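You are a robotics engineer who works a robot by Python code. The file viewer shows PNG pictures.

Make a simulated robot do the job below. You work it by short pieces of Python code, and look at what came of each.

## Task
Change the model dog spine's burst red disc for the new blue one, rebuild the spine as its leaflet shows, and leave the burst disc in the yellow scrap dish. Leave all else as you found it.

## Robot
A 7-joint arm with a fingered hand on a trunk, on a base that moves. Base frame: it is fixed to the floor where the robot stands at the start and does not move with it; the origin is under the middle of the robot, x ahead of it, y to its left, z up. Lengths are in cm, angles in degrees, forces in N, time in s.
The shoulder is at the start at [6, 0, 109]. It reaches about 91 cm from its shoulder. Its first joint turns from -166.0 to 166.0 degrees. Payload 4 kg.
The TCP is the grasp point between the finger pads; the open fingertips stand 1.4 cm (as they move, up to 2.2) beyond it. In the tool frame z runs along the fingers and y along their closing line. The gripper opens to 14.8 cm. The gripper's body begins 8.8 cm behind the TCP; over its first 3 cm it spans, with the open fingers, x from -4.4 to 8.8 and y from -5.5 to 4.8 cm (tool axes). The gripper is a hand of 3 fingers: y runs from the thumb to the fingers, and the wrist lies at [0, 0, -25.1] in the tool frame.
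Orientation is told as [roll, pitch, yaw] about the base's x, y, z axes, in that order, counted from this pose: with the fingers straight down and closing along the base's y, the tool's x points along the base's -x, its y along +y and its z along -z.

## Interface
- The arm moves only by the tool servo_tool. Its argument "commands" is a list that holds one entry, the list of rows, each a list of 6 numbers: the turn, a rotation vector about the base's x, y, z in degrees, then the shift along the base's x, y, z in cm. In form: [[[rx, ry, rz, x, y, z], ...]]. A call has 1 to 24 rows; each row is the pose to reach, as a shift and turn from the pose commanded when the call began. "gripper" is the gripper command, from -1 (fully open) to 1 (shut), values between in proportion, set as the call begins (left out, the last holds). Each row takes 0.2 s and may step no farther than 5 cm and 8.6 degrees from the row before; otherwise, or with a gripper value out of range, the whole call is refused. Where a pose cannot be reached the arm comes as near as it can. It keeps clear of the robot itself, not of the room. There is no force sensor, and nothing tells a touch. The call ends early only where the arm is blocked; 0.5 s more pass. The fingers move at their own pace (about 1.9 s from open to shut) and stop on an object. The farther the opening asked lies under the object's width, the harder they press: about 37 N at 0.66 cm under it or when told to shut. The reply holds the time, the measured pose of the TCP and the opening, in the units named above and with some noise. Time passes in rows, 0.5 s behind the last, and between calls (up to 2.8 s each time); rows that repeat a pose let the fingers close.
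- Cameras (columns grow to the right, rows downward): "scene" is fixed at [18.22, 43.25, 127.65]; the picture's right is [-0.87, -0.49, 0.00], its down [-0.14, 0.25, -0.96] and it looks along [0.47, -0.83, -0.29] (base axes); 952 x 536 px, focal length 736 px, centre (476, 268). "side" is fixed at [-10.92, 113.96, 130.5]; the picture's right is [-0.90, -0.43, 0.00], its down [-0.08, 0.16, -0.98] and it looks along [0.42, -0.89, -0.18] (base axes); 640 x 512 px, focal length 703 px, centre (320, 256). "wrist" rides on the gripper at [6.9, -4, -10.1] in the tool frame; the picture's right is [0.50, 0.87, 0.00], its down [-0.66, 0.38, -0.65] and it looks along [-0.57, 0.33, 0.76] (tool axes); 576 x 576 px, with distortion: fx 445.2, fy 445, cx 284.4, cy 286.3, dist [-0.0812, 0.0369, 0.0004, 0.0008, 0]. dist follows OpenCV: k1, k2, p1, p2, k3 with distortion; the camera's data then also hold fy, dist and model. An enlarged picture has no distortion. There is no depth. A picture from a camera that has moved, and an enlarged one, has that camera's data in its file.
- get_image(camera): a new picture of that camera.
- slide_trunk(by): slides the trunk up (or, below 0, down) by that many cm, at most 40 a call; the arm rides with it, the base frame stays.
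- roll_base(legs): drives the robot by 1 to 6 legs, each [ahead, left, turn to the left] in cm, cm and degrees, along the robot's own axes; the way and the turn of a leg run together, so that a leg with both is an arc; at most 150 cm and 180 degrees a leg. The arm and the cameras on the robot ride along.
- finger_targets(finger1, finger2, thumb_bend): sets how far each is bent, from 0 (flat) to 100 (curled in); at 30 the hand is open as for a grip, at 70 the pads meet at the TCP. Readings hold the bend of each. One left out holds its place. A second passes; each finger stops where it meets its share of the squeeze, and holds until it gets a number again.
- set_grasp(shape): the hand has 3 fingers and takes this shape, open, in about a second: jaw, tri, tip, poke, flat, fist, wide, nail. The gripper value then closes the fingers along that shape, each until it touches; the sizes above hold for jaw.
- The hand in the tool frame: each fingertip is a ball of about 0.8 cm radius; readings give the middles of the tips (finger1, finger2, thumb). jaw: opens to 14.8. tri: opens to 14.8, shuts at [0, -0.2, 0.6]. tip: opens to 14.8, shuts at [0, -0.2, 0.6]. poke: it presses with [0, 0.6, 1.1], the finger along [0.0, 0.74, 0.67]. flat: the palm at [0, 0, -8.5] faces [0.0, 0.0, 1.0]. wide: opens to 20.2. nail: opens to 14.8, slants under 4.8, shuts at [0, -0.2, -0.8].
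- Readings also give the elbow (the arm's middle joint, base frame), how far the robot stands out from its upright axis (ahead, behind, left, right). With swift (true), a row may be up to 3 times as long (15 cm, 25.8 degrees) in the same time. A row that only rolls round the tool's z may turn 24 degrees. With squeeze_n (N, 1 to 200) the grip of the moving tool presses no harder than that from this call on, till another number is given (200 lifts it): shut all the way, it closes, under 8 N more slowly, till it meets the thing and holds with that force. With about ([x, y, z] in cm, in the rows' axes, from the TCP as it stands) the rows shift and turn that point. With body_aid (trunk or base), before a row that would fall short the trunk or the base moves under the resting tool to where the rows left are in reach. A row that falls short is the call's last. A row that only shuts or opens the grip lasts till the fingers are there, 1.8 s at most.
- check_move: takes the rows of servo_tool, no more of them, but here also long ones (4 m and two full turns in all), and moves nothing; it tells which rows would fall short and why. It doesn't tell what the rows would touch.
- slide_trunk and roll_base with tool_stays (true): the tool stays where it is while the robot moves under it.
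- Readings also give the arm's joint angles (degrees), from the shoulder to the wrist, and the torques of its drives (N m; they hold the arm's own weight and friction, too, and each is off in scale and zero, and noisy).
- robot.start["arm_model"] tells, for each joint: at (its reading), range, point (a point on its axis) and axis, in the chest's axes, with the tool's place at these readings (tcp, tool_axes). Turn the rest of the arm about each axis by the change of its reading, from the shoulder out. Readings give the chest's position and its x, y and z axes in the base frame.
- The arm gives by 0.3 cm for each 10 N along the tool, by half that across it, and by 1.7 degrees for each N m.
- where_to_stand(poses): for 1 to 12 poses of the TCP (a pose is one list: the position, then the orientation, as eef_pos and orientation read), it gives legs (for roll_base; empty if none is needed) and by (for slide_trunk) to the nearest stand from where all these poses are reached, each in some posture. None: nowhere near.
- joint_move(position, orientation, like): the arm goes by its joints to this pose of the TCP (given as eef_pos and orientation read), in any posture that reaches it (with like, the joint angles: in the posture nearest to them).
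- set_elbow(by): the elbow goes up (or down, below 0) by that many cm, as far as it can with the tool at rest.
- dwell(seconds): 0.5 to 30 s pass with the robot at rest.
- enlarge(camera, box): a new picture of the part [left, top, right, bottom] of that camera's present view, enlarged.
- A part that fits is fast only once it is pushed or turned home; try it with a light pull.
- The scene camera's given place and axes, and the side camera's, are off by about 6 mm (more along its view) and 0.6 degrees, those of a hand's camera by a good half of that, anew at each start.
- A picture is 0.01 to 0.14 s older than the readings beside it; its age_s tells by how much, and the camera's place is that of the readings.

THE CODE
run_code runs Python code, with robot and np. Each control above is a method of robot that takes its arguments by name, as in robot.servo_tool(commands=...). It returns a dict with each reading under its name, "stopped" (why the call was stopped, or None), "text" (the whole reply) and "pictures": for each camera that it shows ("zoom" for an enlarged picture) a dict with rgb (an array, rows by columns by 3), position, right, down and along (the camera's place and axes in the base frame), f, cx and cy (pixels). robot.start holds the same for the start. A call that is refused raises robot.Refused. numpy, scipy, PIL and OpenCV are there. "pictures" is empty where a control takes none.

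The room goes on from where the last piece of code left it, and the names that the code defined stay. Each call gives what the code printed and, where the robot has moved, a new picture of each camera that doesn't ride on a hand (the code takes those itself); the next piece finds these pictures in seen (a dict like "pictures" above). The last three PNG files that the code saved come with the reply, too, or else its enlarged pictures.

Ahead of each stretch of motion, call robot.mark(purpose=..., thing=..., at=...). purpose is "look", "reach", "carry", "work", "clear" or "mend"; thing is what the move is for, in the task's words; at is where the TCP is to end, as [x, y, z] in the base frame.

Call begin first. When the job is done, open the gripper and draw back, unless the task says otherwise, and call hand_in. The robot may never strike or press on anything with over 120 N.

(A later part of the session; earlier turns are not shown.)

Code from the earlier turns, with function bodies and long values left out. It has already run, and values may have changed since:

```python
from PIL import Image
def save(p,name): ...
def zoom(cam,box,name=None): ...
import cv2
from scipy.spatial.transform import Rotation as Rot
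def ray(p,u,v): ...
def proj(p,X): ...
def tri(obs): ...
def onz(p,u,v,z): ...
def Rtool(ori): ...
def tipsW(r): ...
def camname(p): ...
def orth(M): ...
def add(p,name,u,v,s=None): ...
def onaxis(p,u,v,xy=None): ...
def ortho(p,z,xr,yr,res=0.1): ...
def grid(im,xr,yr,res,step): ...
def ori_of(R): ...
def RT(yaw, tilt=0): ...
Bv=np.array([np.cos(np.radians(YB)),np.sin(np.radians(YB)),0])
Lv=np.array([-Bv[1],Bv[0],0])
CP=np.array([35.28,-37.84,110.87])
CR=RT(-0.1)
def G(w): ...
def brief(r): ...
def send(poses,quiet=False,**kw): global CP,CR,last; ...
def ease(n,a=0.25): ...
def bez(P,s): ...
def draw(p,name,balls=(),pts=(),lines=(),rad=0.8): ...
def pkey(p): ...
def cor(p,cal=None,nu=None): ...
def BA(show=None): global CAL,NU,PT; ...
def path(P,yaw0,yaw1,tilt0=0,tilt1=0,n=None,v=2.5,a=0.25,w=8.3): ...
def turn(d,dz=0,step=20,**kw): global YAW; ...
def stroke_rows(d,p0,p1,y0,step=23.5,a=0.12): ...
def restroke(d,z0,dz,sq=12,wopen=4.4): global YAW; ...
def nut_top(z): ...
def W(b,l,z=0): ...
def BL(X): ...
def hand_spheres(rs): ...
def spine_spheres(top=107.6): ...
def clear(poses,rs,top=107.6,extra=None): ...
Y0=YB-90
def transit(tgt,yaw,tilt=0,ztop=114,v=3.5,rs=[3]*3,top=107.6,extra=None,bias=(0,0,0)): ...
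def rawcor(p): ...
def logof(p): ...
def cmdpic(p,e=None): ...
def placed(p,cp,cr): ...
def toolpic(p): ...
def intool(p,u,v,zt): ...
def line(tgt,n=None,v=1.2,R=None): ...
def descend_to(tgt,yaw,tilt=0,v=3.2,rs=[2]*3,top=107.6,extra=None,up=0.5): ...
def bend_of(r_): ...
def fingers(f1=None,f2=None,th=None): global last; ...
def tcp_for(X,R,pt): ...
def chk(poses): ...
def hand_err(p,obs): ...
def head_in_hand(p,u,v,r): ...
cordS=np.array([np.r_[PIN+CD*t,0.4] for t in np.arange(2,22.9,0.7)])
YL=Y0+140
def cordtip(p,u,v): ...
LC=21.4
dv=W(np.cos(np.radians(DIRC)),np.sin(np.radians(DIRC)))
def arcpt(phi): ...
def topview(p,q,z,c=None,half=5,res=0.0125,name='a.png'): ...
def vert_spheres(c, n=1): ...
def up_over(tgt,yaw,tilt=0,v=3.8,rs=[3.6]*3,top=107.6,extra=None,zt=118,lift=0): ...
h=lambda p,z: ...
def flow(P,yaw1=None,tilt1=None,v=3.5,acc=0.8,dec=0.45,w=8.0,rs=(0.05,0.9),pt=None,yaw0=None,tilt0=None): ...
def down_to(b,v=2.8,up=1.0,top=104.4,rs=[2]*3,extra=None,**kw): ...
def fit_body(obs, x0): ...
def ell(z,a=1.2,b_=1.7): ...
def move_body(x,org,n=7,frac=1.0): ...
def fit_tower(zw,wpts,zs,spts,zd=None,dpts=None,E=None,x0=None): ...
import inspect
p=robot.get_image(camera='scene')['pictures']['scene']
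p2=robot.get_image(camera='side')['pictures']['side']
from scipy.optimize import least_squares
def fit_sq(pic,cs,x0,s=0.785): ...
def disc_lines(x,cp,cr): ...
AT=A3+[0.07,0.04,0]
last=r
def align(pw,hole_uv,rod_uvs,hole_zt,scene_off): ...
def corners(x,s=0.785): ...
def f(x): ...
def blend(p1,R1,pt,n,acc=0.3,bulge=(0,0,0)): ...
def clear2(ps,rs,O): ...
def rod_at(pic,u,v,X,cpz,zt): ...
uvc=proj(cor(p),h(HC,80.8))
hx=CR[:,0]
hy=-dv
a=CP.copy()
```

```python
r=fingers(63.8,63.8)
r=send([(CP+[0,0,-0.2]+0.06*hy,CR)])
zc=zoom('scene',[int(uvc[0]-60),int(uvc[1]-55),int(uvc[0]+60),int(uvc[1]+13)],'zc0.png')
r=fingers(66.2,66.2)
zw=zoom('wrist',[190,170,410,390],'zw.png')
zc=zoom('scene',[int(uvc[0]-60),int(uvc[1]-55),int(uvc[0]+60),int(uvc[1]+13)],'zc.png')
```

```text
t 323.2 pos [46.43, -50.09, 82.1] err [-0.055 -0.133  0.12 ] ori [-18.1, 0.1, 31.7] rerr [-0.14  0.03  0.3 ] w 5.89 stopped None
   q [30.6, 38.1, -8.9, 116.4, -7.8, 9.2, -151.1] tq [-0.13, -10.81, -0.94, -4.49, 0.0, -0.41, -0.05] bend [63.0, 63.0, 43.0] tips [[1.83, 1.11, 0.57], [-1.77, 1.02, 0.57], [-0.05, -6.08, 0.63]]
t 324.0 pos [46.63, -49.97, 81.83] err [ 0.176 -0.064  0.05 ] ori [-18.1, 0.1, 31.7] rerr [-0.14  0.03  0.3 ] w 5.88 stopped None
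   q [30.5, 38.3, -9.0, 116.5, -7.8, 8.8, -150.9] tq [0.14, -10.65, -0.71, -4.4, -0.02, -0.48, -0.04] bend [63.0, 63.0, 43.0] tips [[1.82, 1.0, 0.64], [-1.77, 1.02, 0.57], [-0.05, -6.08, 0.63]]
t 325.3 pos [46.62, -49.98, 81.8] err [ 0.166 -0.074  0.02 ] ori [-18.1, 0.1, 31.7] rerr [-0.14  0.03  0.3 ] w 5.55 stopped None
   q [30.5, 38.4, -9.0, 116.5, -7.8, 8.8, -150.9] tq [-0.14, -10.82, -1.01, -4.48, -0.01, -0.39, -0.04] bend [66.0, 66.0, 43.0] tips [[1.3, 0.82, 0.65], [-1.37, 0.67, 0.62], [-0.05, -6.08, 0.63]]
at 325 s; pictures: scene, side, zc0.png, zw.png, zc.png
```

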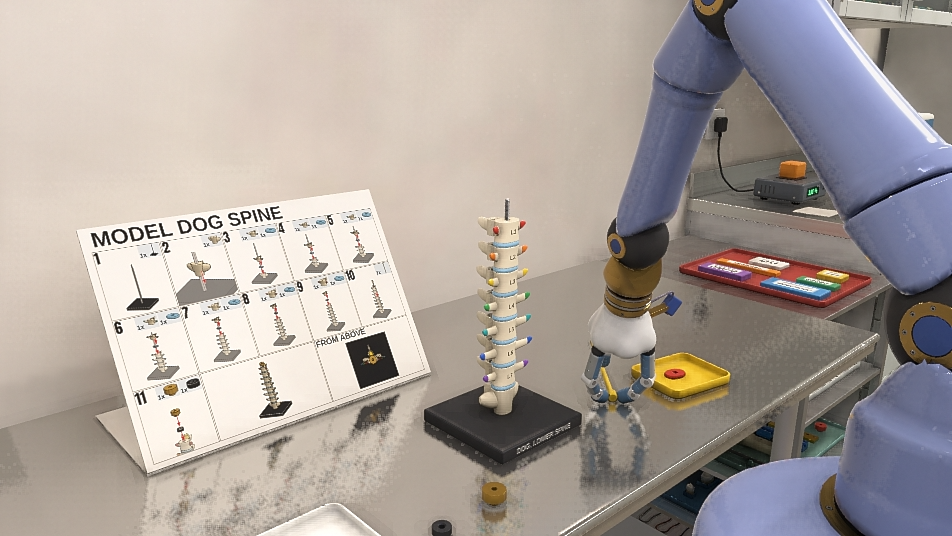

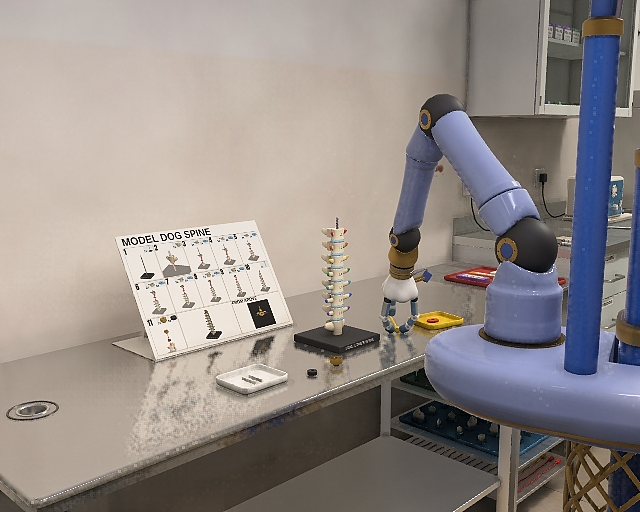

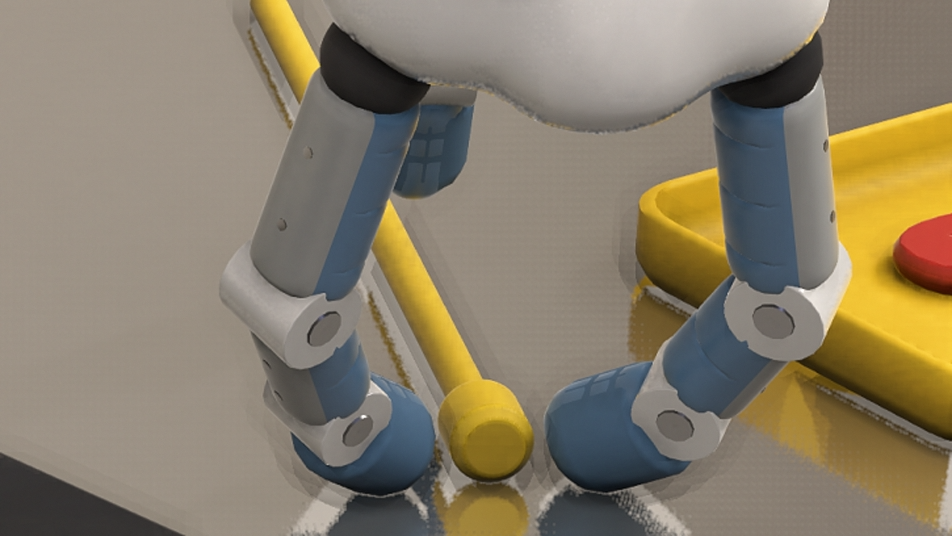

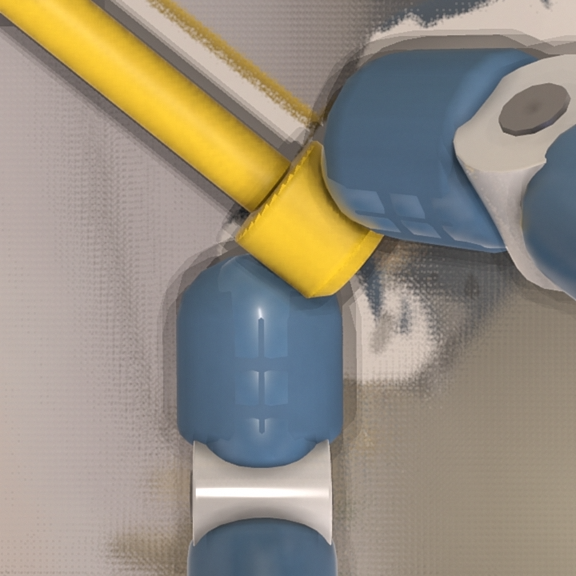

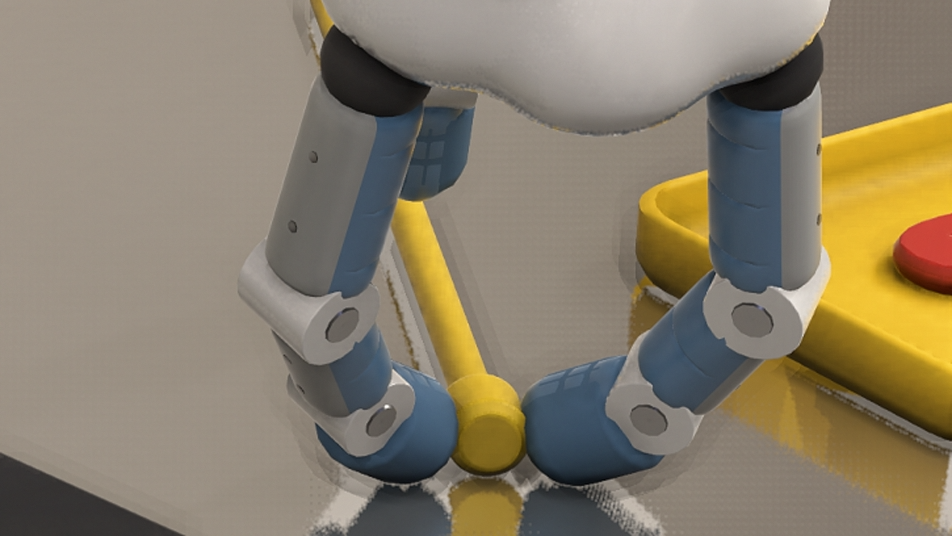

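```python
PIN=np.array([-0.03,0.75,0.63]);a=CP+CR@PIN
dv2=Rot.from_rotvec([0,0,-3],degrees=True).apply(dv)
P=[a,h(a,85),h(a+1.0*dv2,92),h(a+3.5*dv2,99),h(a+5*dv2,104)]
ps=flow(P,yaw1=YL,tilt1=8,v=2.6,acc=0.35,dec=0.4,rs=(0.1,0.9),pt=PIN)
clear(ps,[1.6,1.6,6],107.6)
for pp,R in ps: print(np.round(BL(pp+R@PIN),1),np.round(ori_of(R)[[0,2]]),end=' | ')
chk(ps)
```

```text
clear spine [ 5.8  5.6  5.5  5.7  5.6  5.7  6.1  6.8  7.6  8.6  9.2  9.9 10.2 10.4 10.6] min over table 0.54
[ 59.6 -32.1  81.4] [-18.  31.] | [ 59.6 -32.1  82.2] [-18.  31.] | [ 59.6 -32.2  83.4] [-18.  31.] | [ 59.8 -32.3  84.9] [-16.  31.] | [ 59.9 -32.5  86.7] [-14.  31.] | [ 60.2 -32.7  88.8] [-11.  31.] | [ 60.6 -33.1  91.3] [-7. 31.] | [ 61.  -33.5  93.8] [-3. 31.] | [ 61.5 -33.9  96.2] [ 1. 31.] | [ 62.  -34.4  98.4] [ 4. 31.] | [ 62.4 -34.8 100.3] [ 7. 31.] | [ 62.7 -35.1 101.8] [ 8. 31.] | [ 63.  -35.3 102.9] [ 8. 31.] | [ 63.1 -35.5 103.6] [ 8. 31.] | [ 63.2 -35.5 104. ] [ 8. 31.] | every row is in reach
fingertips at the last pose, as now bent (base frame): [[47.5, -54.6, 104.0], [49.8, -53.3, 104.0], [52.2, -59.8, 103.0]]
at 325 s; pictures: scene, side
```

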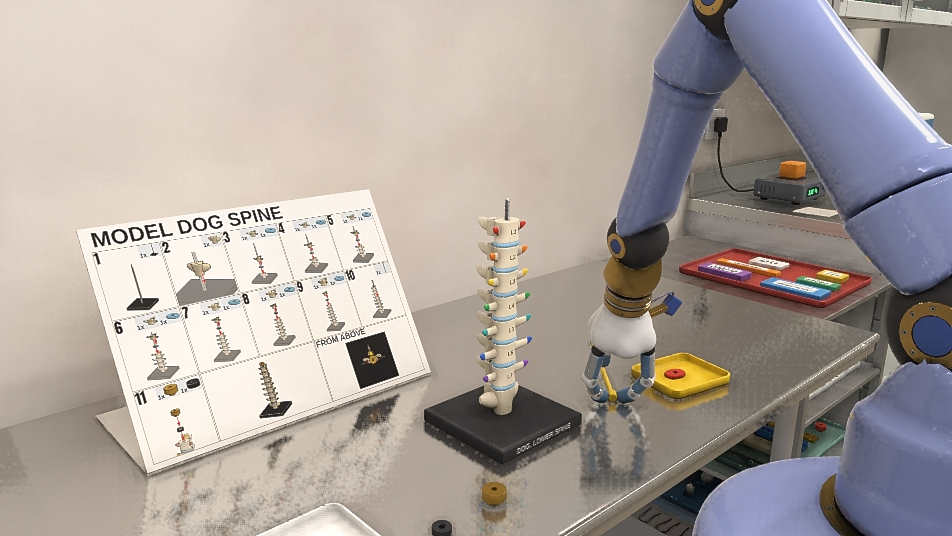

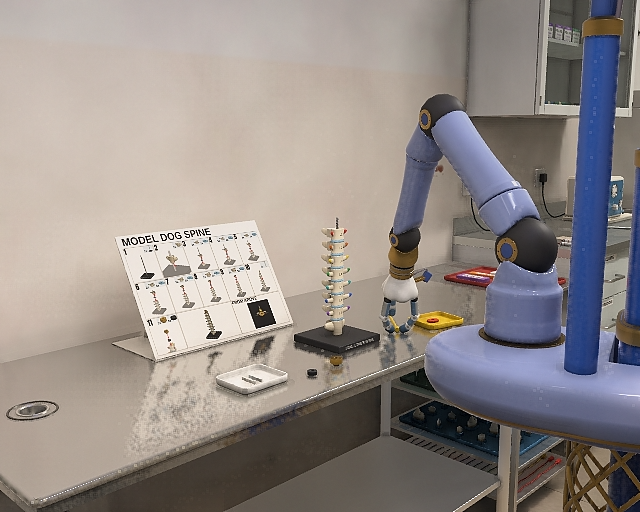

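```python
def yellow(pic,box):
    m=pic['rgb'][box[1]:box[3],box[0]:box[2]].astype(int);return ((m[...,0]>120)&(m[...,0]-m[...,2]>80)).mean()
robot.mark(purpose='carry',thing='yellow cord',at=[58.0,-36.6,108.2])
y0_=yellow(zw,(270,230,330,280))
r=send(ps[:4])
z1=zoom('wrist',[190,170,410,390],'z1.png');y1_=yellow(z1,(270,230,330,280));print(y0_,y1_)
if y1_>0.6:
    r=send(ps[4:]);TILT=8
zw=zoom('wrist',[190,170,410,390],'zw.png')
w=robot.get_image(camera='wrist')['pictures']['wrist'];save(w,'w.png')
```

```text
t 326.5 pos [46.7, -50.19, 85.73] err [ 0.111 -0.037  0.028] ori [-16.6, 0.1, 31.7] rerr [-0.14  0.03  0.3 ] w 5.67 stopped None
   q [33.2, 33.2, -6.4, 115.0, -8.1, 16.6, -152.2] tq [0.42, -10.99, -0.55, -5.51, -0.06, -0.35, -0.1] bend [66.0, 66.0, 43.0] tips [[1.35, 0.93, 0.62], [-1.43, 0.77, 0.63], [-0.05, -6.08, 0.63]]
0.9643333333333334 0.9643333333333334
t 329.1 pos [48.97, -54.75, 104.39] err [-0.024 -0.18  -0.129] ori [7.7, -0.1, 31.5] rerr [-0.2  -0.24  0.1 ] w 5.68 stopped None
   q [46.4, 39.1, 3.8, 63.7, -0.2, 84.7, -165.0] tq [-0.1, -12.62, 0.1, -7.52, -0.01, 0.2, 0.0] bend [66.0, 66.0, 43.0] tips [[1.35, 0.93, 0.62], [-1.43, 0.77, 0.63], [-0.05, -6.08, 0.63]]
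at 329 s; pictures: scene, side, z1.png, zw.png, w.png
```

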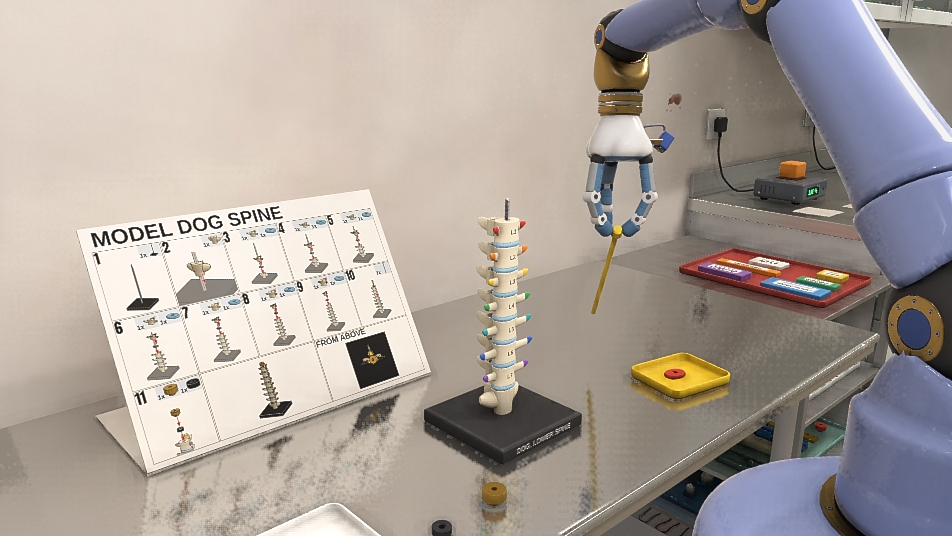

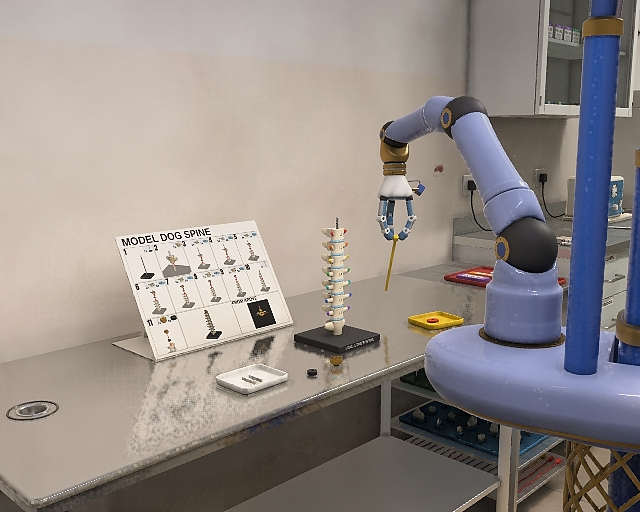

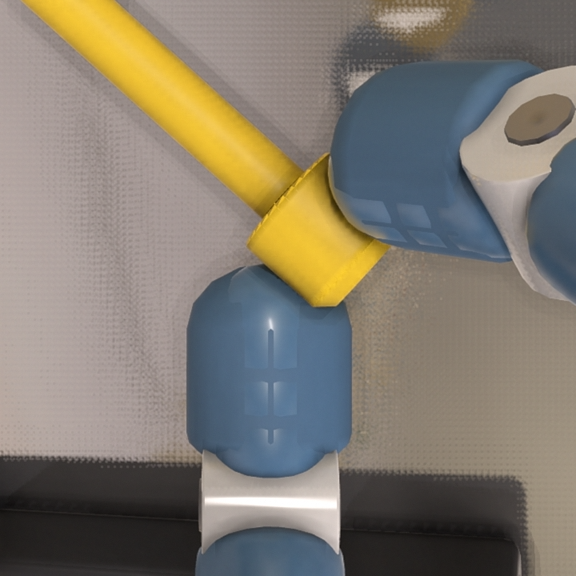

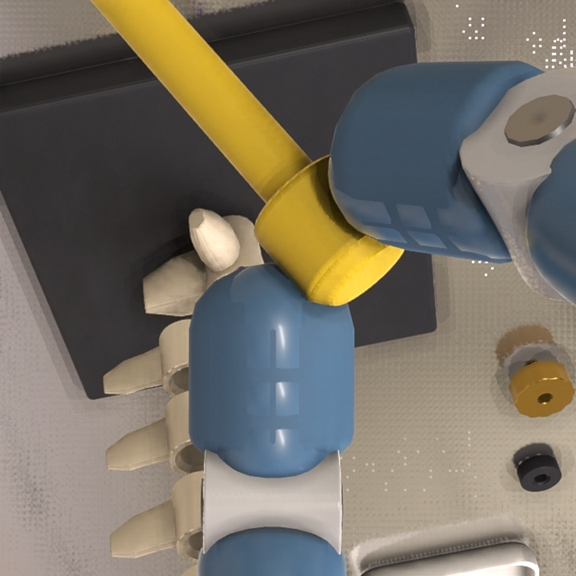

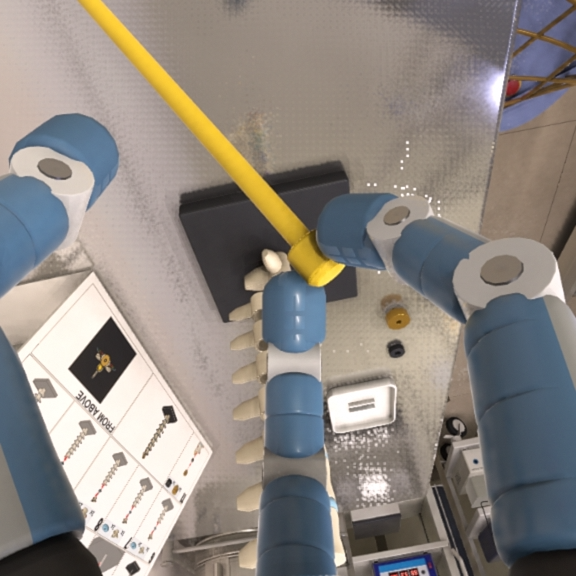

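```python
def yel_mask(im):
    m=im.astype(float);return (m[...,0]>90)&(m[...,0]-m[...,2]>0.55*m[...,0])&(m[...,1]>0.62*m[...,0])&(m[...,1]<0.92*m[...,0])
def centre_pts(pic,v0,v1,u0=0,u1=9999,step=6):
    M=yel_mask(pic['rgb']);out=[]
    for v in range(v0,v1,step):
        u=np.where(M[v,u0:u1])[0]
        if len(u)>3 and u.max()-u.min()<len(u)+4 and u.min()>0: out.append((u0+u.mean(),v))
    return out
zwl=zoom('wrist',[40,0,340,300],'zwl.png')
zsl=zoom('scene',[520,220,700,321],'zsl.png')
pw=centre_pts(zwl,5,400,0,500);pq=centre_pts(zsl,110,470,330,560);print(len(pw),len(pq))
def plane(q,pts):
    D=np.array([ray(q,u,v)[1] for u,v in pts]);n=np.linalg.svd(D)[2][2];return n
n1=plane(placed(zwl,CP,CR),pw);n2=plane(cor(zsl),pq)
d=np.cross(n1,n2);d/=np.linalg.norm(d);d*=-np.sign(d[2]);dt=CR.T@d
print('planes',np.degrees(np.arccos(abs(n1@n2))),'world',d,'tool',dt,'alpha',np.degrees(np.arctan2(-dt[1],dt[2])),'lateral',np.degrees(np.arcsin(dt[0])))
```

```text
66 60
planes 10.132877724919405 world [ 0.308 -0.522 -0.796] tool [ 0.009 -0.71   0.704] alpha 45.27122067785223 lateral 0.5321621469455874
at 329 s; pictures: zwl.png, zsl.png
```

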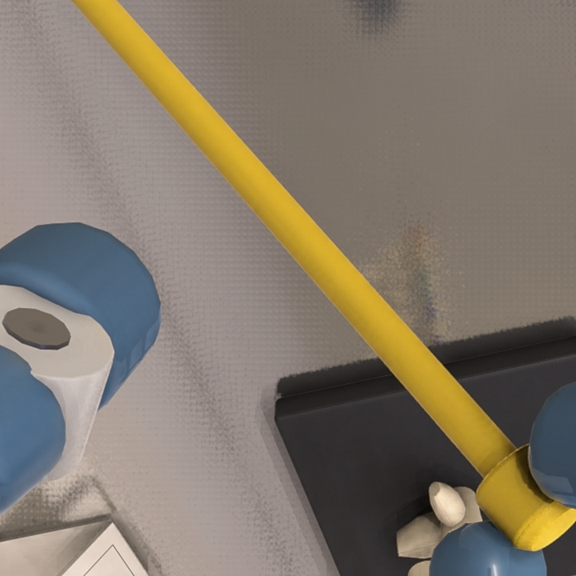

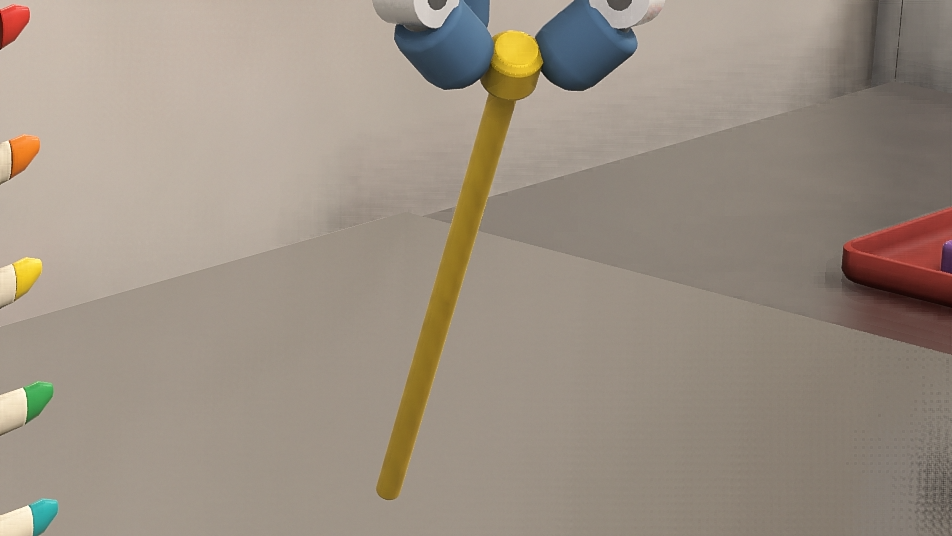

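```python
q=cor(zsl);Pp=CP+CR@PIN+np.array([0,-0.3,0]);o,dd=ray(q,513,62);Pp=o+dd*((Pp-o)@dd);o,dd=ray(q,388,491)
bq=(o-Pp)@dd;t=-bq+np.sqrt(bq*bq-((o-Pp)@(o-Pp)-21.1**2));dt2=CR.T@(o+t*dd-Pp)/21.1;print('by length: alpha',np.degrees(np.arctan2(-dt2[1],dt2[2])),'lat',np.degrees(np.arcsin(dt2[0])))
RING=AT+2.05*Bv;print(RING,BL(RING))
EC=np.array([-0.05,-0.28,0.05])
a=CP+CR@PIN;b=h(RING,132.6)-EC
n=24;s=ease(n,0.18)
sm=lambda x:(lambda y:y*y*(3-2*y))(np.clip(x,0,1))
Pz=[a,h(a,105),h(a,106),h(a+(b-a)*0.1,118),h(a+(b-a)*0.3,133.5),h(b,133.6),b]
ps=[]
for u in s:
    yw=YL+(Y0-YL)*min(1,u/0.93);T_=8+37*sm((u-0.25)/0.65);R=RT(yw,T_)
    ps.append((bez(Pz,u)-R@PIN,R))
cs_=np.array([np.r_[PIN+np.array([0,-0.707,0.707])*t_,0.4] for t_ in np.arange(2,21.3,0.7)])
clear(ps,[1.6,1.6,6],107.6,cs_)
st=[(np.linalg.norm(p1-p0),np.degrees(Rot.from_matrix(R1@R0.T).magnitude())) for (p0,R0),(p1,R1) in zip([(CP,CR)]+ps[:-1],ps)];print(np.round(st,1).T)
chk(ps)
```

```text
by length: alpha 45.72870256596209 lat 0.7130524952592071
[ 58.84  -37.073   0.   ] [ 67.591 -16.369   0.   ]
clear spine [10.6 10.8 11.1 11.6 12.2 12.8 13.2 13.6 14.2 14.5 14.9 15.4 14.5 12.7 10.4  7.6  5.1  3.9  3.1  2.3  2.1  2.1  2.1  2. ] min over table 6.98
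[[0.1 0.2 0.3 0.5 0.8 1.1 1.4 1.7 2.  2.3 2.5 2.7 2.8 2.8 2.8 2.7 2.6 2.4 2.2 1.9 1.3 0.6 0.2 0.1]
 [1.7 3.4 5.1 6.8 7.3 7.3 7.3 7.3 7.5 7.7 8.  8.2 8.3 8.4 8.3 8.2 8.  7.8 7.5 7.3 6.5 0.  0.  0. ]]
every row is in reach
fingertips at the last pose, as now bent (base frame): [[59.5, -35.7, 132.6], [58.5, -38.2, 132.6], [54.4, -35.4, 127.7]]
at 329 s; pictures: scene, side
```

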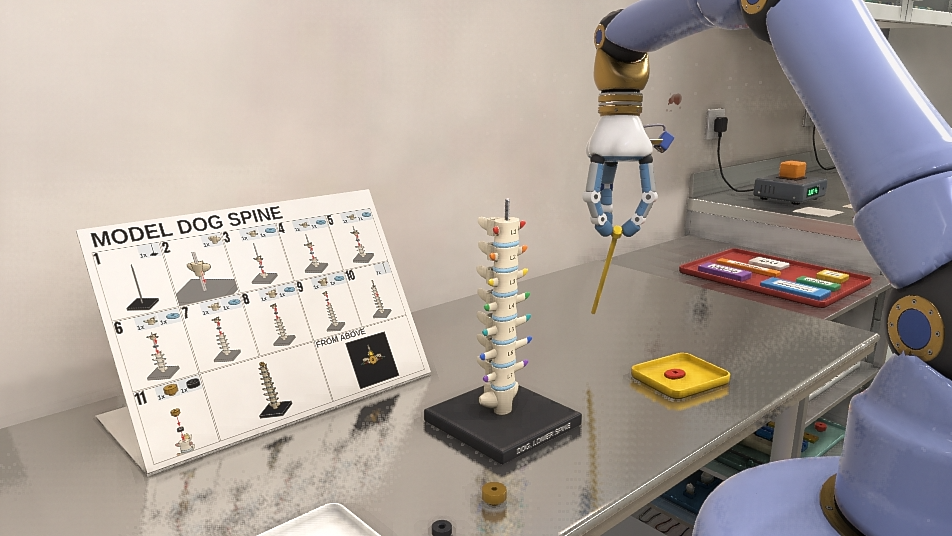

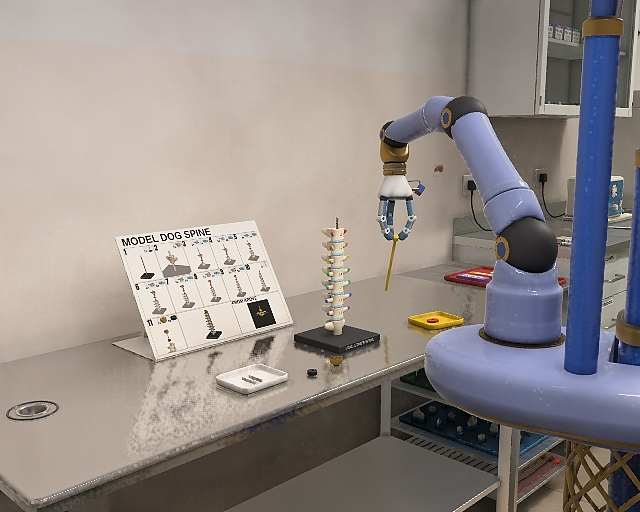

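```python
ps=[]
for u in s:
    yw=YL+(Y0-YL)*u;T_=8+37*sm((u-0.2)/0.65);R=RT(yw,T_)
    ps.append((bez(Pz,u)-R@PIN,R))
c=clear(ps,[1.6,1.6,6],107.6,cs_)
rows=[[float(x) for x in np.r_[Rot.from_matrix(R@CR.T).as_rotvec(degrees=True),pp-CP]] for pp,R in ps]
t_=robot.check_move(commands=[rows])['text'];print(t_)
if t_.startswith('every row') and c[:,0].min()>1.5:
    r=send(ps);YAW=Y0;TILT=45
uv3=proj(cor(p),RING+[0,0,110]);uv4=proj(cor(p2),RING+[0,0,110])
zs=zoom('scene',[int(uv3[0]-70),int(uv3[1]-45),int(uv3[0]+70),int(uv3[1]+34)],'zs.png')
w=robot.get_image(camera='wrist')['pictures']['wrist'];save(w,'w.png')
```

```text
clear spine [10.6 10.8 11.1 11.5 12.1 12.6 13.1 13.5 14.1 14.6 15.1 15.  13.8 11.9  9.5  6.8  4.7  3.8  3.1  2.3  2.1  2.1  2.1  2. ] min over table 6.98
every row is in reach
fingertips at the last pose, as now bent (base frame): [[59.5, -35.7, 132.6], [58.5, -38.2, 132.6], [54.4, -35.4, 127.7]]
t 334.2 pos [57.96, -36.49, 132.49] err [-0.015 -0.036  0.025] ori [45.1, 0.1, -108.7] rerr [ 0.06 -0.13 -0.1 ] w 5.68 stopped None
   q [29.8, -3.4, 7.0, 86.7, 4.3, 51.7, -5.4] tq [0.05, -6.04, -0.07, -7.93, 0.03, -1.11, -0.01] bend [66.0, 66.0, 43.0] tips [[1.35, 0.93, 0.62], [-1.36, 0.97, 0.62], [-0.05, -6.08, 0.63]]
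at 334 s; pictures: scene, side, zs.png, w.png
```

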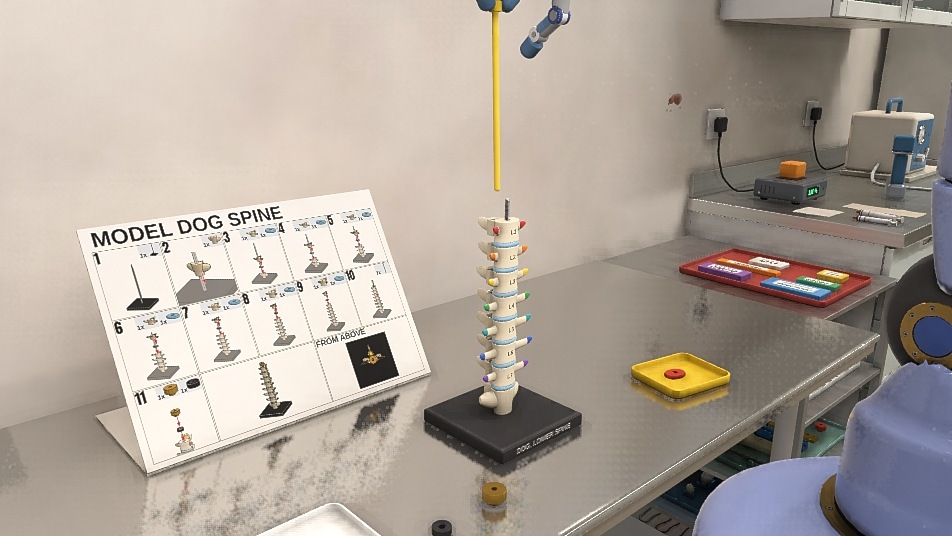

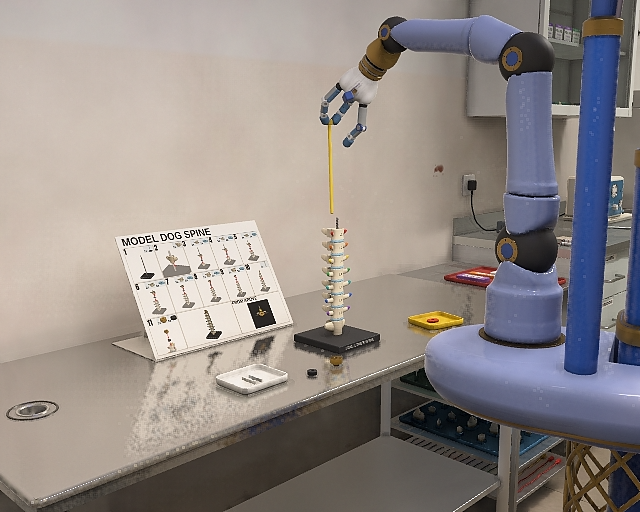

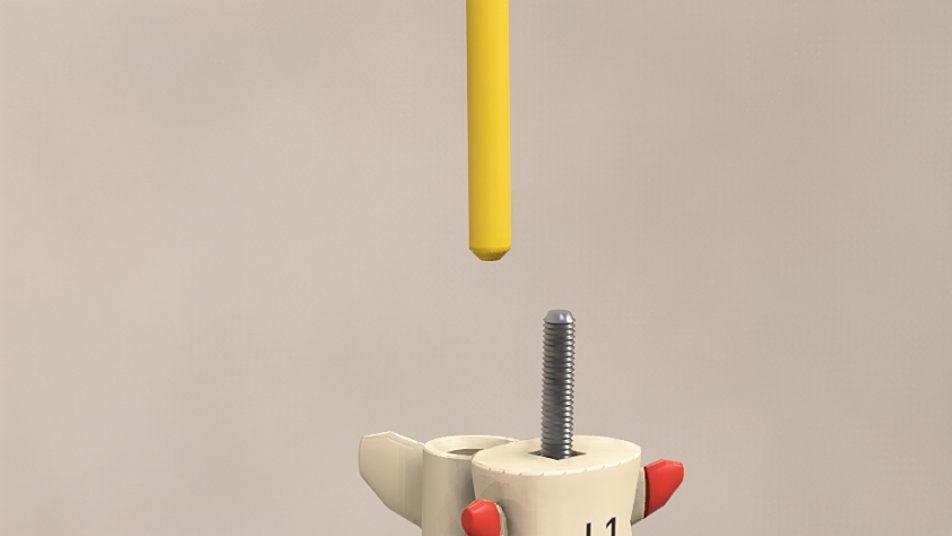

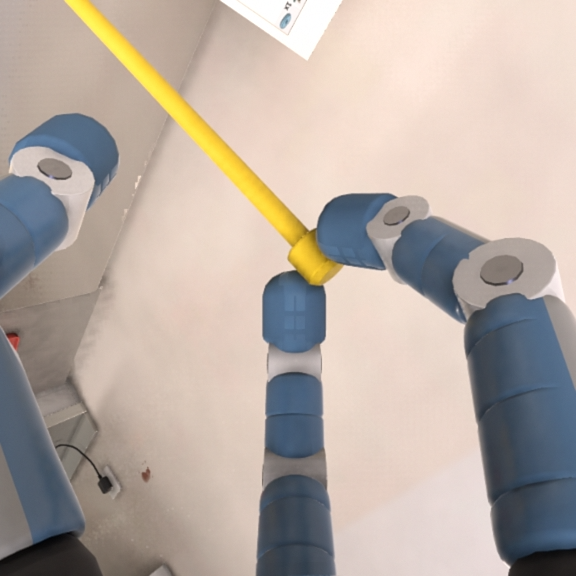

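```python
from scipy.ndimage import map_coordinates,gaussian_filter
def edges(pic,A,B,half,n=60):
    """sub-pixel edges of the yellow shaft across the segment A-B"""
    im=pic['rgb'].astype(float)/255;lin=im**2.2
    S=gaussian_filter(im[...,2],0.6)   # blue channel: dark on the cord
    A=np.array(A,float);B=np.array(B,float);t=(B-A)/np.linalg.norm(B-A);nn=np.array([-t[1],t[0]]);x=np.arange(-half,half,0.1);Lp=[];Rp=[]
    H_,W_=S.shape
    for f_ in np.linspace(0,1,n):
        c=A+(B-A)*f_;P_=c+x[:,None]*nn
        if P_.min()<2 or P_[:,0].max()>W_-3 or P_[:,1].max()>H_-3: continue
        v=np.mean([map_coordinates(S,[(P_+k*t)[:,1],(P_+k*t)[:,0]],order=1) for k in(-2,-1,0,1,2)],0)
        g=np.gradient(v);m=len(x)//2;i=np.argmin(g[:m]);j=m+np.argmax(g[m:]);e=[]
        for k,sg in((i,-1),(j,1)):
            lo,hi=max(k-30,0),min(k+31,len(x));w_=np.clip(sg*g[lo:hi],0,None)**2;e.append((w_*x[lo:hi]).sum()/w_.sum())
        Lp.append(c+e[0]*nn);Rp.append(c+e[1]*nn)
    return np.array(Lp),np.array(Rp)
def wrist_cord():
    w=robot.get_image(camera='wrist')['pictures']['wrist'];M=yel_mask(w['rgb']);out=[]
    for v in (48,125,195):
        u=np.where(M[v,:330])[0].mean();z=zoom('wrist',[int(u-48),v-48,int(u+48),v+48])
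        pts=np.array(centre_pts(z,60,520,0,576));k=np.polyfit(pts[:,1],pts[:,0],1)
        out.append((z,)+edges(z,(np.polyval(k,70),70),(np.polyval(k,500),500),100))
    return out
def scene_cord(cam,pic,zs_,half=45):
    out=[];bw,bh=(160,90) if cam=='scene' else(107,86)
    for z_ in zs_:
        c=proj(cor(pic),h(RING,z_));top=max(0,int(c[1]-bh/2));z=zoom(cam,[int(c[0]-bw/2),top,int(c[0]+bw/2),top+bh]);out.append(z)
    return out
WC=wrist_cord()
def fit_cyl(obs,x0):
    """obs: (picture with pose, left pts, right pts); line through (x0,y0,z0) with direction; radius; pixel bias"""
    def res(x):
        P0=np.array([x[0],x[1],0.6]);d=np.array([np.sin(x[3]),-np.sin(x[2])*np.cos(x[3]),np.cos(x[2])*np.cos(x[3])]);o=[]
        for q,Lp,Rp in obs:
            for pts in(Lp,Rp):
                D=np.array([ray(q,u,v)[1] for u,v in pts]);n=np.cross(D,d);n/=np.linalg.norm(n,axis=1)[:,None]
                o.append(np.abs(n@(P0-q['position']))-0.365)
        return np.concatenate(o)/0.002
    S=least_squares(res,x0,loss='soft_l1');sd=np.sqrt(np.diag(np.linalg.inv(S.jac.T@S.jac)));print('point',S.x[:2].round(3),'alpha,lat',np.degrees(S.x[2:]).round(2),'sd',np.degrees(sd[2:]).round(3),'rms',(np.sqrt((S.fun**2).mean())*0.002).round(4));return S.x
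x0=[0,0.8,np.radians(45),0]
xc=fit_cyl([(toolpic(z),L_,R_) for z,L_,R_ in WC],x0)
for z,L_,R_ in WC: fit_cyl([(toolpic(z),L_,R_)],x0)
im=WC[0][0]['rgb'].copy()
for pt in np.r_[WC[0][1],WC[0][2]]: cv2.circle(im,tuple(pt.round().astype(int)),1,(255,0,0),-1)
Image.fromarray(im).save('a.png')
```

```text
point [0.224 0.996] alpha,lat [47.16 -0.09] sd [0.056 0.033] rms 0.0012
point [0.087 1.338] alpha,lat [48.25  0.55] sd [0.246 0.145] rms 0.0007
point [0.329 0.736] alpha,lat [45.65 -0.98] sd [0.298 0.175] rms 0.0013
point [0.2   1.057] alpha,lat [47.89  0.34] sd [0.321 0.189] rms 0.0002
at 334 s; pictures: a.png
```

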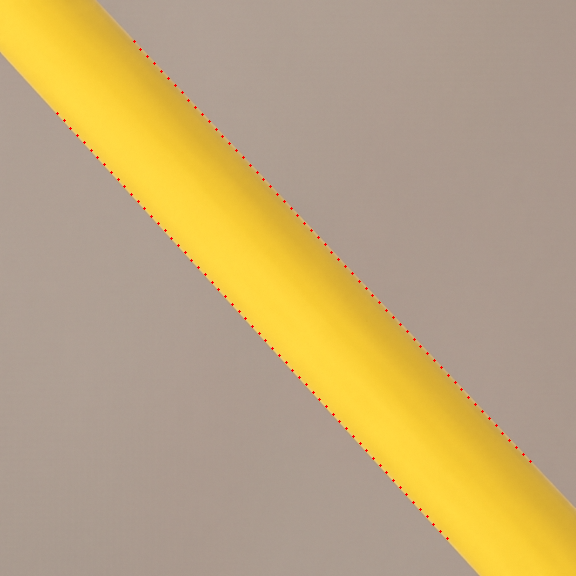

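```python
def scene_line():
    zA=zoom('scene',[417,15,577,105]);zB=zoom('scene',[417,100,577,190]);o=[]
    for z in(zA,zB):
        pts=np.array(centre_pts(z,10,500,380,580));k=np.polyfit(pts[:,1],pts[:,0],1)
        L_,R_=edges(z,(np.polyval(k,20),20),(np.polyval(k,470),470),45);o.append((z,L_,R_))
    return o
SC=scene_line()
sc=cor(p);los=(RING-sc['position']);los[2]=0;los/=np.linalg.norm(los);SR=np.array([los[1],-los[0],0])
def lateral(pic,u,v):
    o,d=ray(cor(pic),u,v);t=((RING-o)@los)/(d@los);X=o+t*d;return (X-RING)@SR,X[2]
for z,L_,R_ in SC:
    C=(L_+R_)/2;Wd=np.linalg.norm(L_-R_,axis=1)
    print([np.round(lateral(z,*C[k]),3) for k in(0,-1)],'width cm',[round(float(np.mean(Wd[k])*((h(RING,lateral(z,*C[k].mean(0))[1])-cor(z)['position'])@cor(z)['along'])/cor(z)['f']),4) for k in(slice(0,20),slice(20,40),slice(40,60))])
print('tip',lateral(zs,490,256),'ring',lateral(zs,473,447),'stud',lateral(zs,560,313),(AT-RING)@SR)
# wrist plane in the world
Dw=np.array([ray(placed(z,CP,CR),*c_)[1] for z,L_,R_ in WC for c_ in (L_+R_)/2]);nw=np.linalg.svd(Dw)[2][2]
Ds=np.array([ray(cor(z),*c_)[1] for z,L_,R_ in SC for c_ in (L_+R_)/2]);ns=np.linalg.svd(Ds)[2][2]
d=np.cross(nw,ns);d/=np.linalg.norm(d);d*=-np.sign(d[2]);print('two planes: lean b,l',np.degrees(d@Bv),np.degrees(d@Lv))
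print('scene lean to its right',np.degrees(np.arcsin(ns[2]*np.sign(ns@SR))),'wrist normal',BL(nw))
```

```text
[array([ -0.387, 131.072]), array([ -0.152, 122.573])] width cm [0.7458, 0.7479, 0.7491]
[array([ -0.121, 121.487]), array([  0.129, 112.425])] width cm [0.7499, 0.7513, 0.7517]
tip (np.float64(0.1814617333582254), np.float64(110.96529352758272)) ring (np.float64(-0.06940904556709548), np.float64(107.41698948896222)) stud (np.float64(1.472323161008558), np.float64(109.93468247035148)) 1.4395610637306875
two planes: lean b,l -2.2377467289416697 -0.040812789637311074
scene lean to its right 1.5961532215874676 wrist normal [ 0.506  0.863 -0.02 ]
at 334 s; pictures: 636_zoom.png, 637_zoom.png
```

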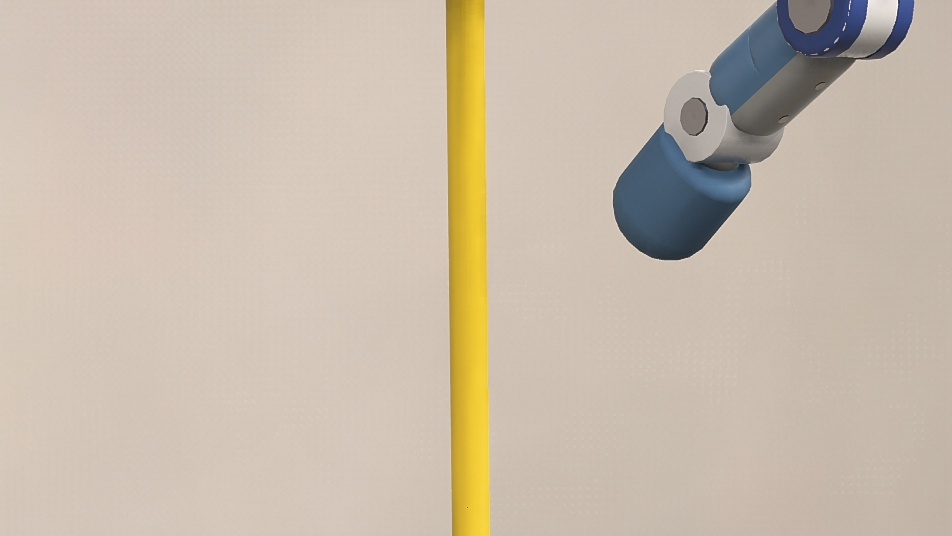

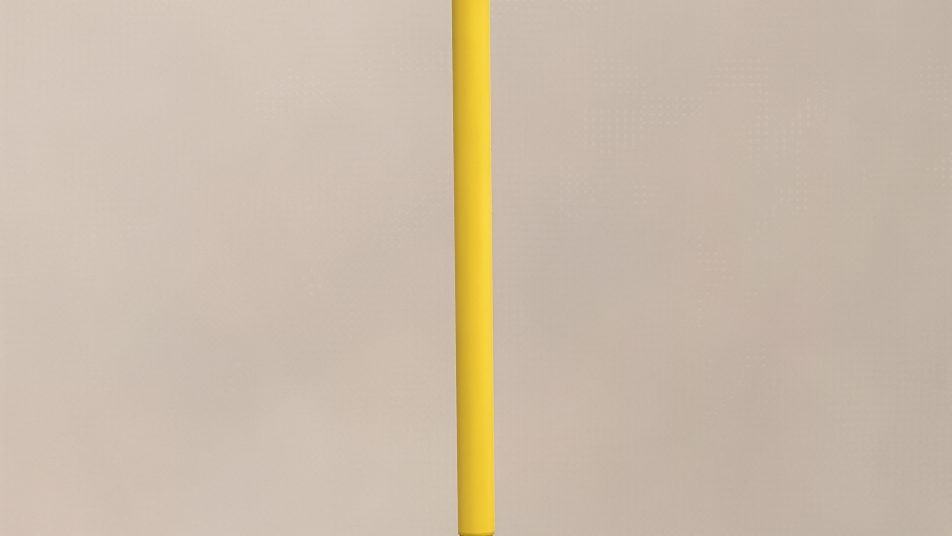

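```python
p0=robot.start['pictures']['scene']
a_=proj(cor(p0),h(RING,107.5));b2=proj(cor(p0),h(RING,86.8));print(a_,b2)
def crop(pic,c,half,k):
    x0,y0=int(c[0])-half,max(0,int(c[1])-half);im=cv2.resize(pic['rgb'][y0:y0+2*half,x0:x0+2*half],None,fx=k,fy=k,interpolation=cv2.INTER_CUBIC);print(x0,y0);return im
Image.fromarray(np.hstack([crop(p0,a_,20,12),crop(p0,b2,20,12)])).save('a.png')
zh=zoom('scene',[417,0,577,90],'b.png')
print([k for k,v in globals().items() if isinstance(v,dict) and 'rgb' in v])
```

```text
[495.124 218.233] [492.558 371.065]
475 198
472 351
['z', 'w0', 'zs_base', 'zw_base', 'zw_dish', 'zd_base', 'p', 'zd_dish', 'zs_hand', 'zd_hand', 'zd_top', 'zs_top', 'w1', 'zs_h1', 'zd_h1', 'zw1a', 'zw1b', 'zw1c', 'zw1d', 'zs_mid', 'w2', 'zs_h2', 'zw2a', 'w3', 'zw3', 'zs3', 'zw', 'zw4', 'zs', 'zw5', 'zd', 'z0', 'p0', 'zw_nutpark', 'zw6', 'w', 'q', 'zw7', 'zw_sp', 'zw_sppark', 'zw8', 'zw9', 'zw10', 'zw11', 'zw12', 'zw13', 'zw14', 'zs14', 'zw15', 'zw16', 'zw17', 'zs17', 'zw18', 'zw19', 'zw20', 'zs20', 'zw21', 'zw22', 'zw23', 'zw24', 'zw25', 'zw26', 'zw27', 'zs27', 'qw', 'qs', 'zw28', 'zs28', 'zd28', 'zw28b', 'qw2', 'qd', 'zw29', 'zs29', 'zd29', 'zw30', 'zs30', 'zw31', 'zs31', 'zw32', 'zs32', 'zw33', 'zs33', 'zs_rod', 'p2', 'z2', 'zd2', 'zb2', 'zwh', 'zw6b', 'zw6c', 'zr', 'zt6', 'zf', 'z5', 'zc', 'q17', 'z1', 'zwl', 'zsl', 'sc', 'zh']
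at 334 s; pictures: a.png, b.png
```

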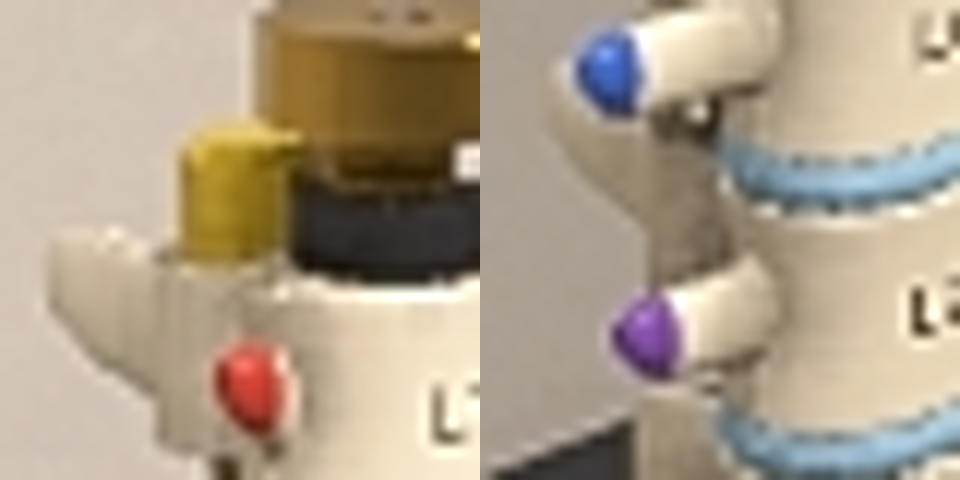

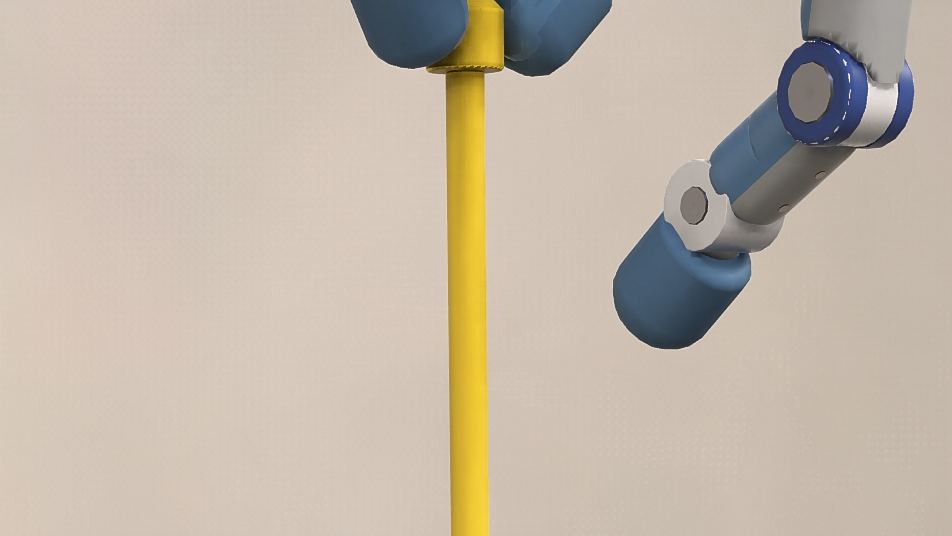

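```python
sd_=cor(p2);los2=(RING-sd_['position']);los2[2]=0;los2/=np.linalg.norm(los2);SR2=np.array([los2[1],-los2[0],0])
def lateral2(pic,u,v):
    o,d=ray(cor(pic),u,v);t=((RING-o)@los2)/(d@los2);X=o+t*d;return round((X-RING)@SR2,3),round(X[2],2)
zA=zoom('side',[278,95,385,181],'a.png');zB=zoom('side',[278,160,385,246],'b.png')
for z,(v0,v1) in((zA,(200,490)),(zB,(20,290))):
    pts=np.array(centre_pts(z,v0,v1,280,370));k=np.polyfit(pts[:,1],pts[:,0],1)
    L_,R_=edges(z,(np.polyval(k,v0),v0),(np.polyval(k,v1),v1),25);C=(L_+R_)/2;print(lateral2(z,*C[:5].mean(0)),lateral2(z,*C[-5:].mean(0)))
print('stud model',(AT-RING)@SR2,proj(cor(zB),AT+[0,0,110.22]),proj(cor(zB),h(RING,107.5)))
print('head lower edge',lateral(zh,465,69))
T=CP+EC+np.array(last['fingertips'])@CR.T;draw(zA,'a.png',balls=T);draw(zh,'c.png',balls=T)
```

```text
(np.float64(-0.425), np.float64(130.59)) (np.float64(-0.112), np.float64(120.04))
(np.float64(-0.189), np.float64(122.56)) (np.float64(0.112), np.float64(112.57))
stud model 1.4938643799637563 [355.29  343.724] [317.571 406.722]
head lower edge (np.float64(-0.3968875647080798), np.float64(131.8050200747964))
at 334 s; pictures: b.png, a.png, c.png
```

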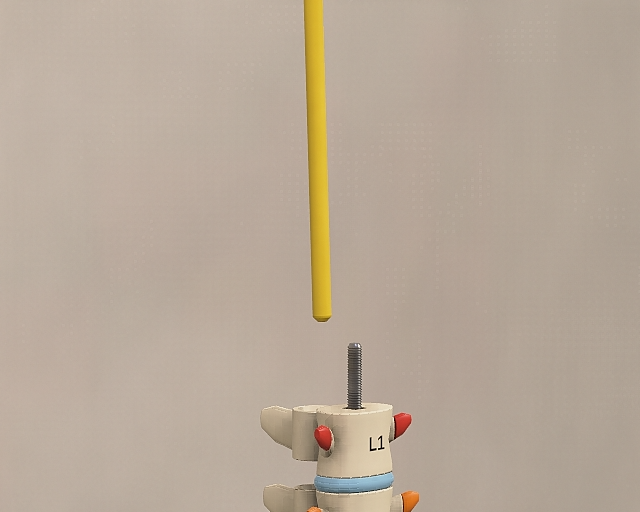

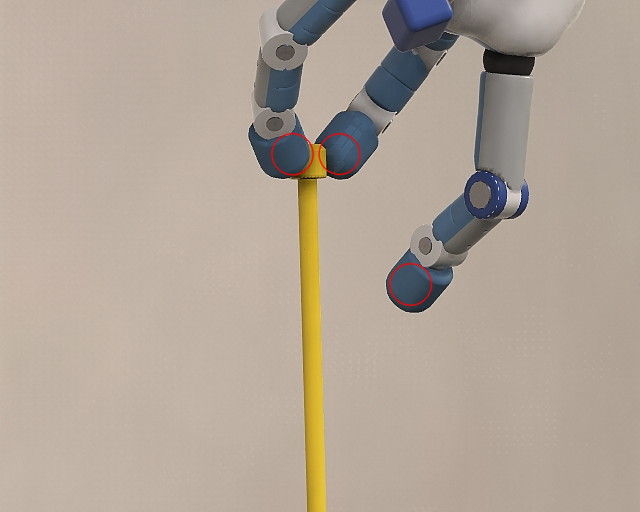

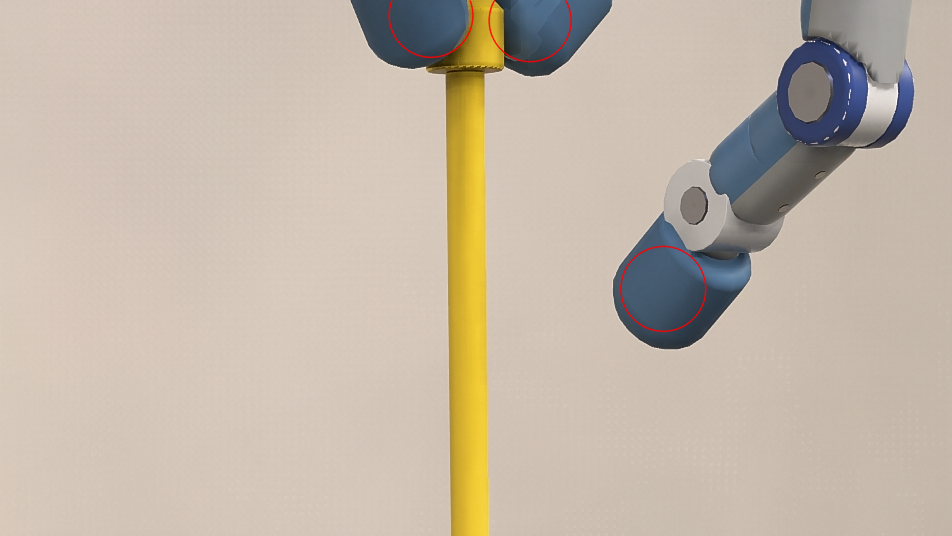

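```python
AXP=np.array([0,1.22,0.91]);X=CP+EC+CR@AXP;print(BL(X-RING),(X-RING)@SR)
RC=RT(Y0,47.2);RG=RING+0.06*Lv+0.02*Bv
tg=h(RG,X[2]-3.05)-EC
a=CP+CR@AXP;ps=[]
for s_,f_ in zip((0.5,0.9,1,1,1),(0.12,0.38,0.68,0.9,1.0)):
    R=RT(Y0,45+2.2*s_);ps.append((h(a+(tg-a)*s_,a[2]+(tg[2]-a[2])*f_)-R@AXP,R))
r=send(ps);TILT=47.2
uv3=proj(cor(p),RING+[0,0,108.3])
zs=zoom('scene',[int(uv3[0]-40),int(uv3[1]-23),int(uv3[0]+40),int(uv3[1]+22)],'zs.png')
SC=scene_line()
for z,L_,R_ in SC:
    C=(L_+R_)/2;print([np.round(lateral(z,*C[k]),3) for k in(0,-1)])
zs=zoom('scene',[int(uv3[0]-40),int(uv3[1]-23),int(uv3[0]+40),int(uv3[1]+22)],'zs.png')
```

```text
[  0.53    0.03  132.734] -0.3937696517483594
t 335.7 pos [57.61, -36.49, 129.39] err [ 0.1   -0.224  0.033] ori [47.3, -0.2, -108.6] rerr [-0.22 -0.03  0.  ] w 5.68 stopped None
   q [29.6, -6.5, 6.4, 96.7, 5.6, 42.6, -6.9] tq [-0.04, -5.06, -0.03, -8.61, 0.03, -1.13, 0.02] bend [66.0, 66.0, 43.0] tips [[1.35, 0.93, 0.62], [-1.36, 0.97, 0.62], [-0.05, -6.08, 0.63]]
[array([  0.234, 131.076]), array([ -0.018, 122.57 ])]
[array([ -0.018, 121.488]), array([  0.005, 112.423])]
at 336 s; pictures: scene, side, zs.png
```

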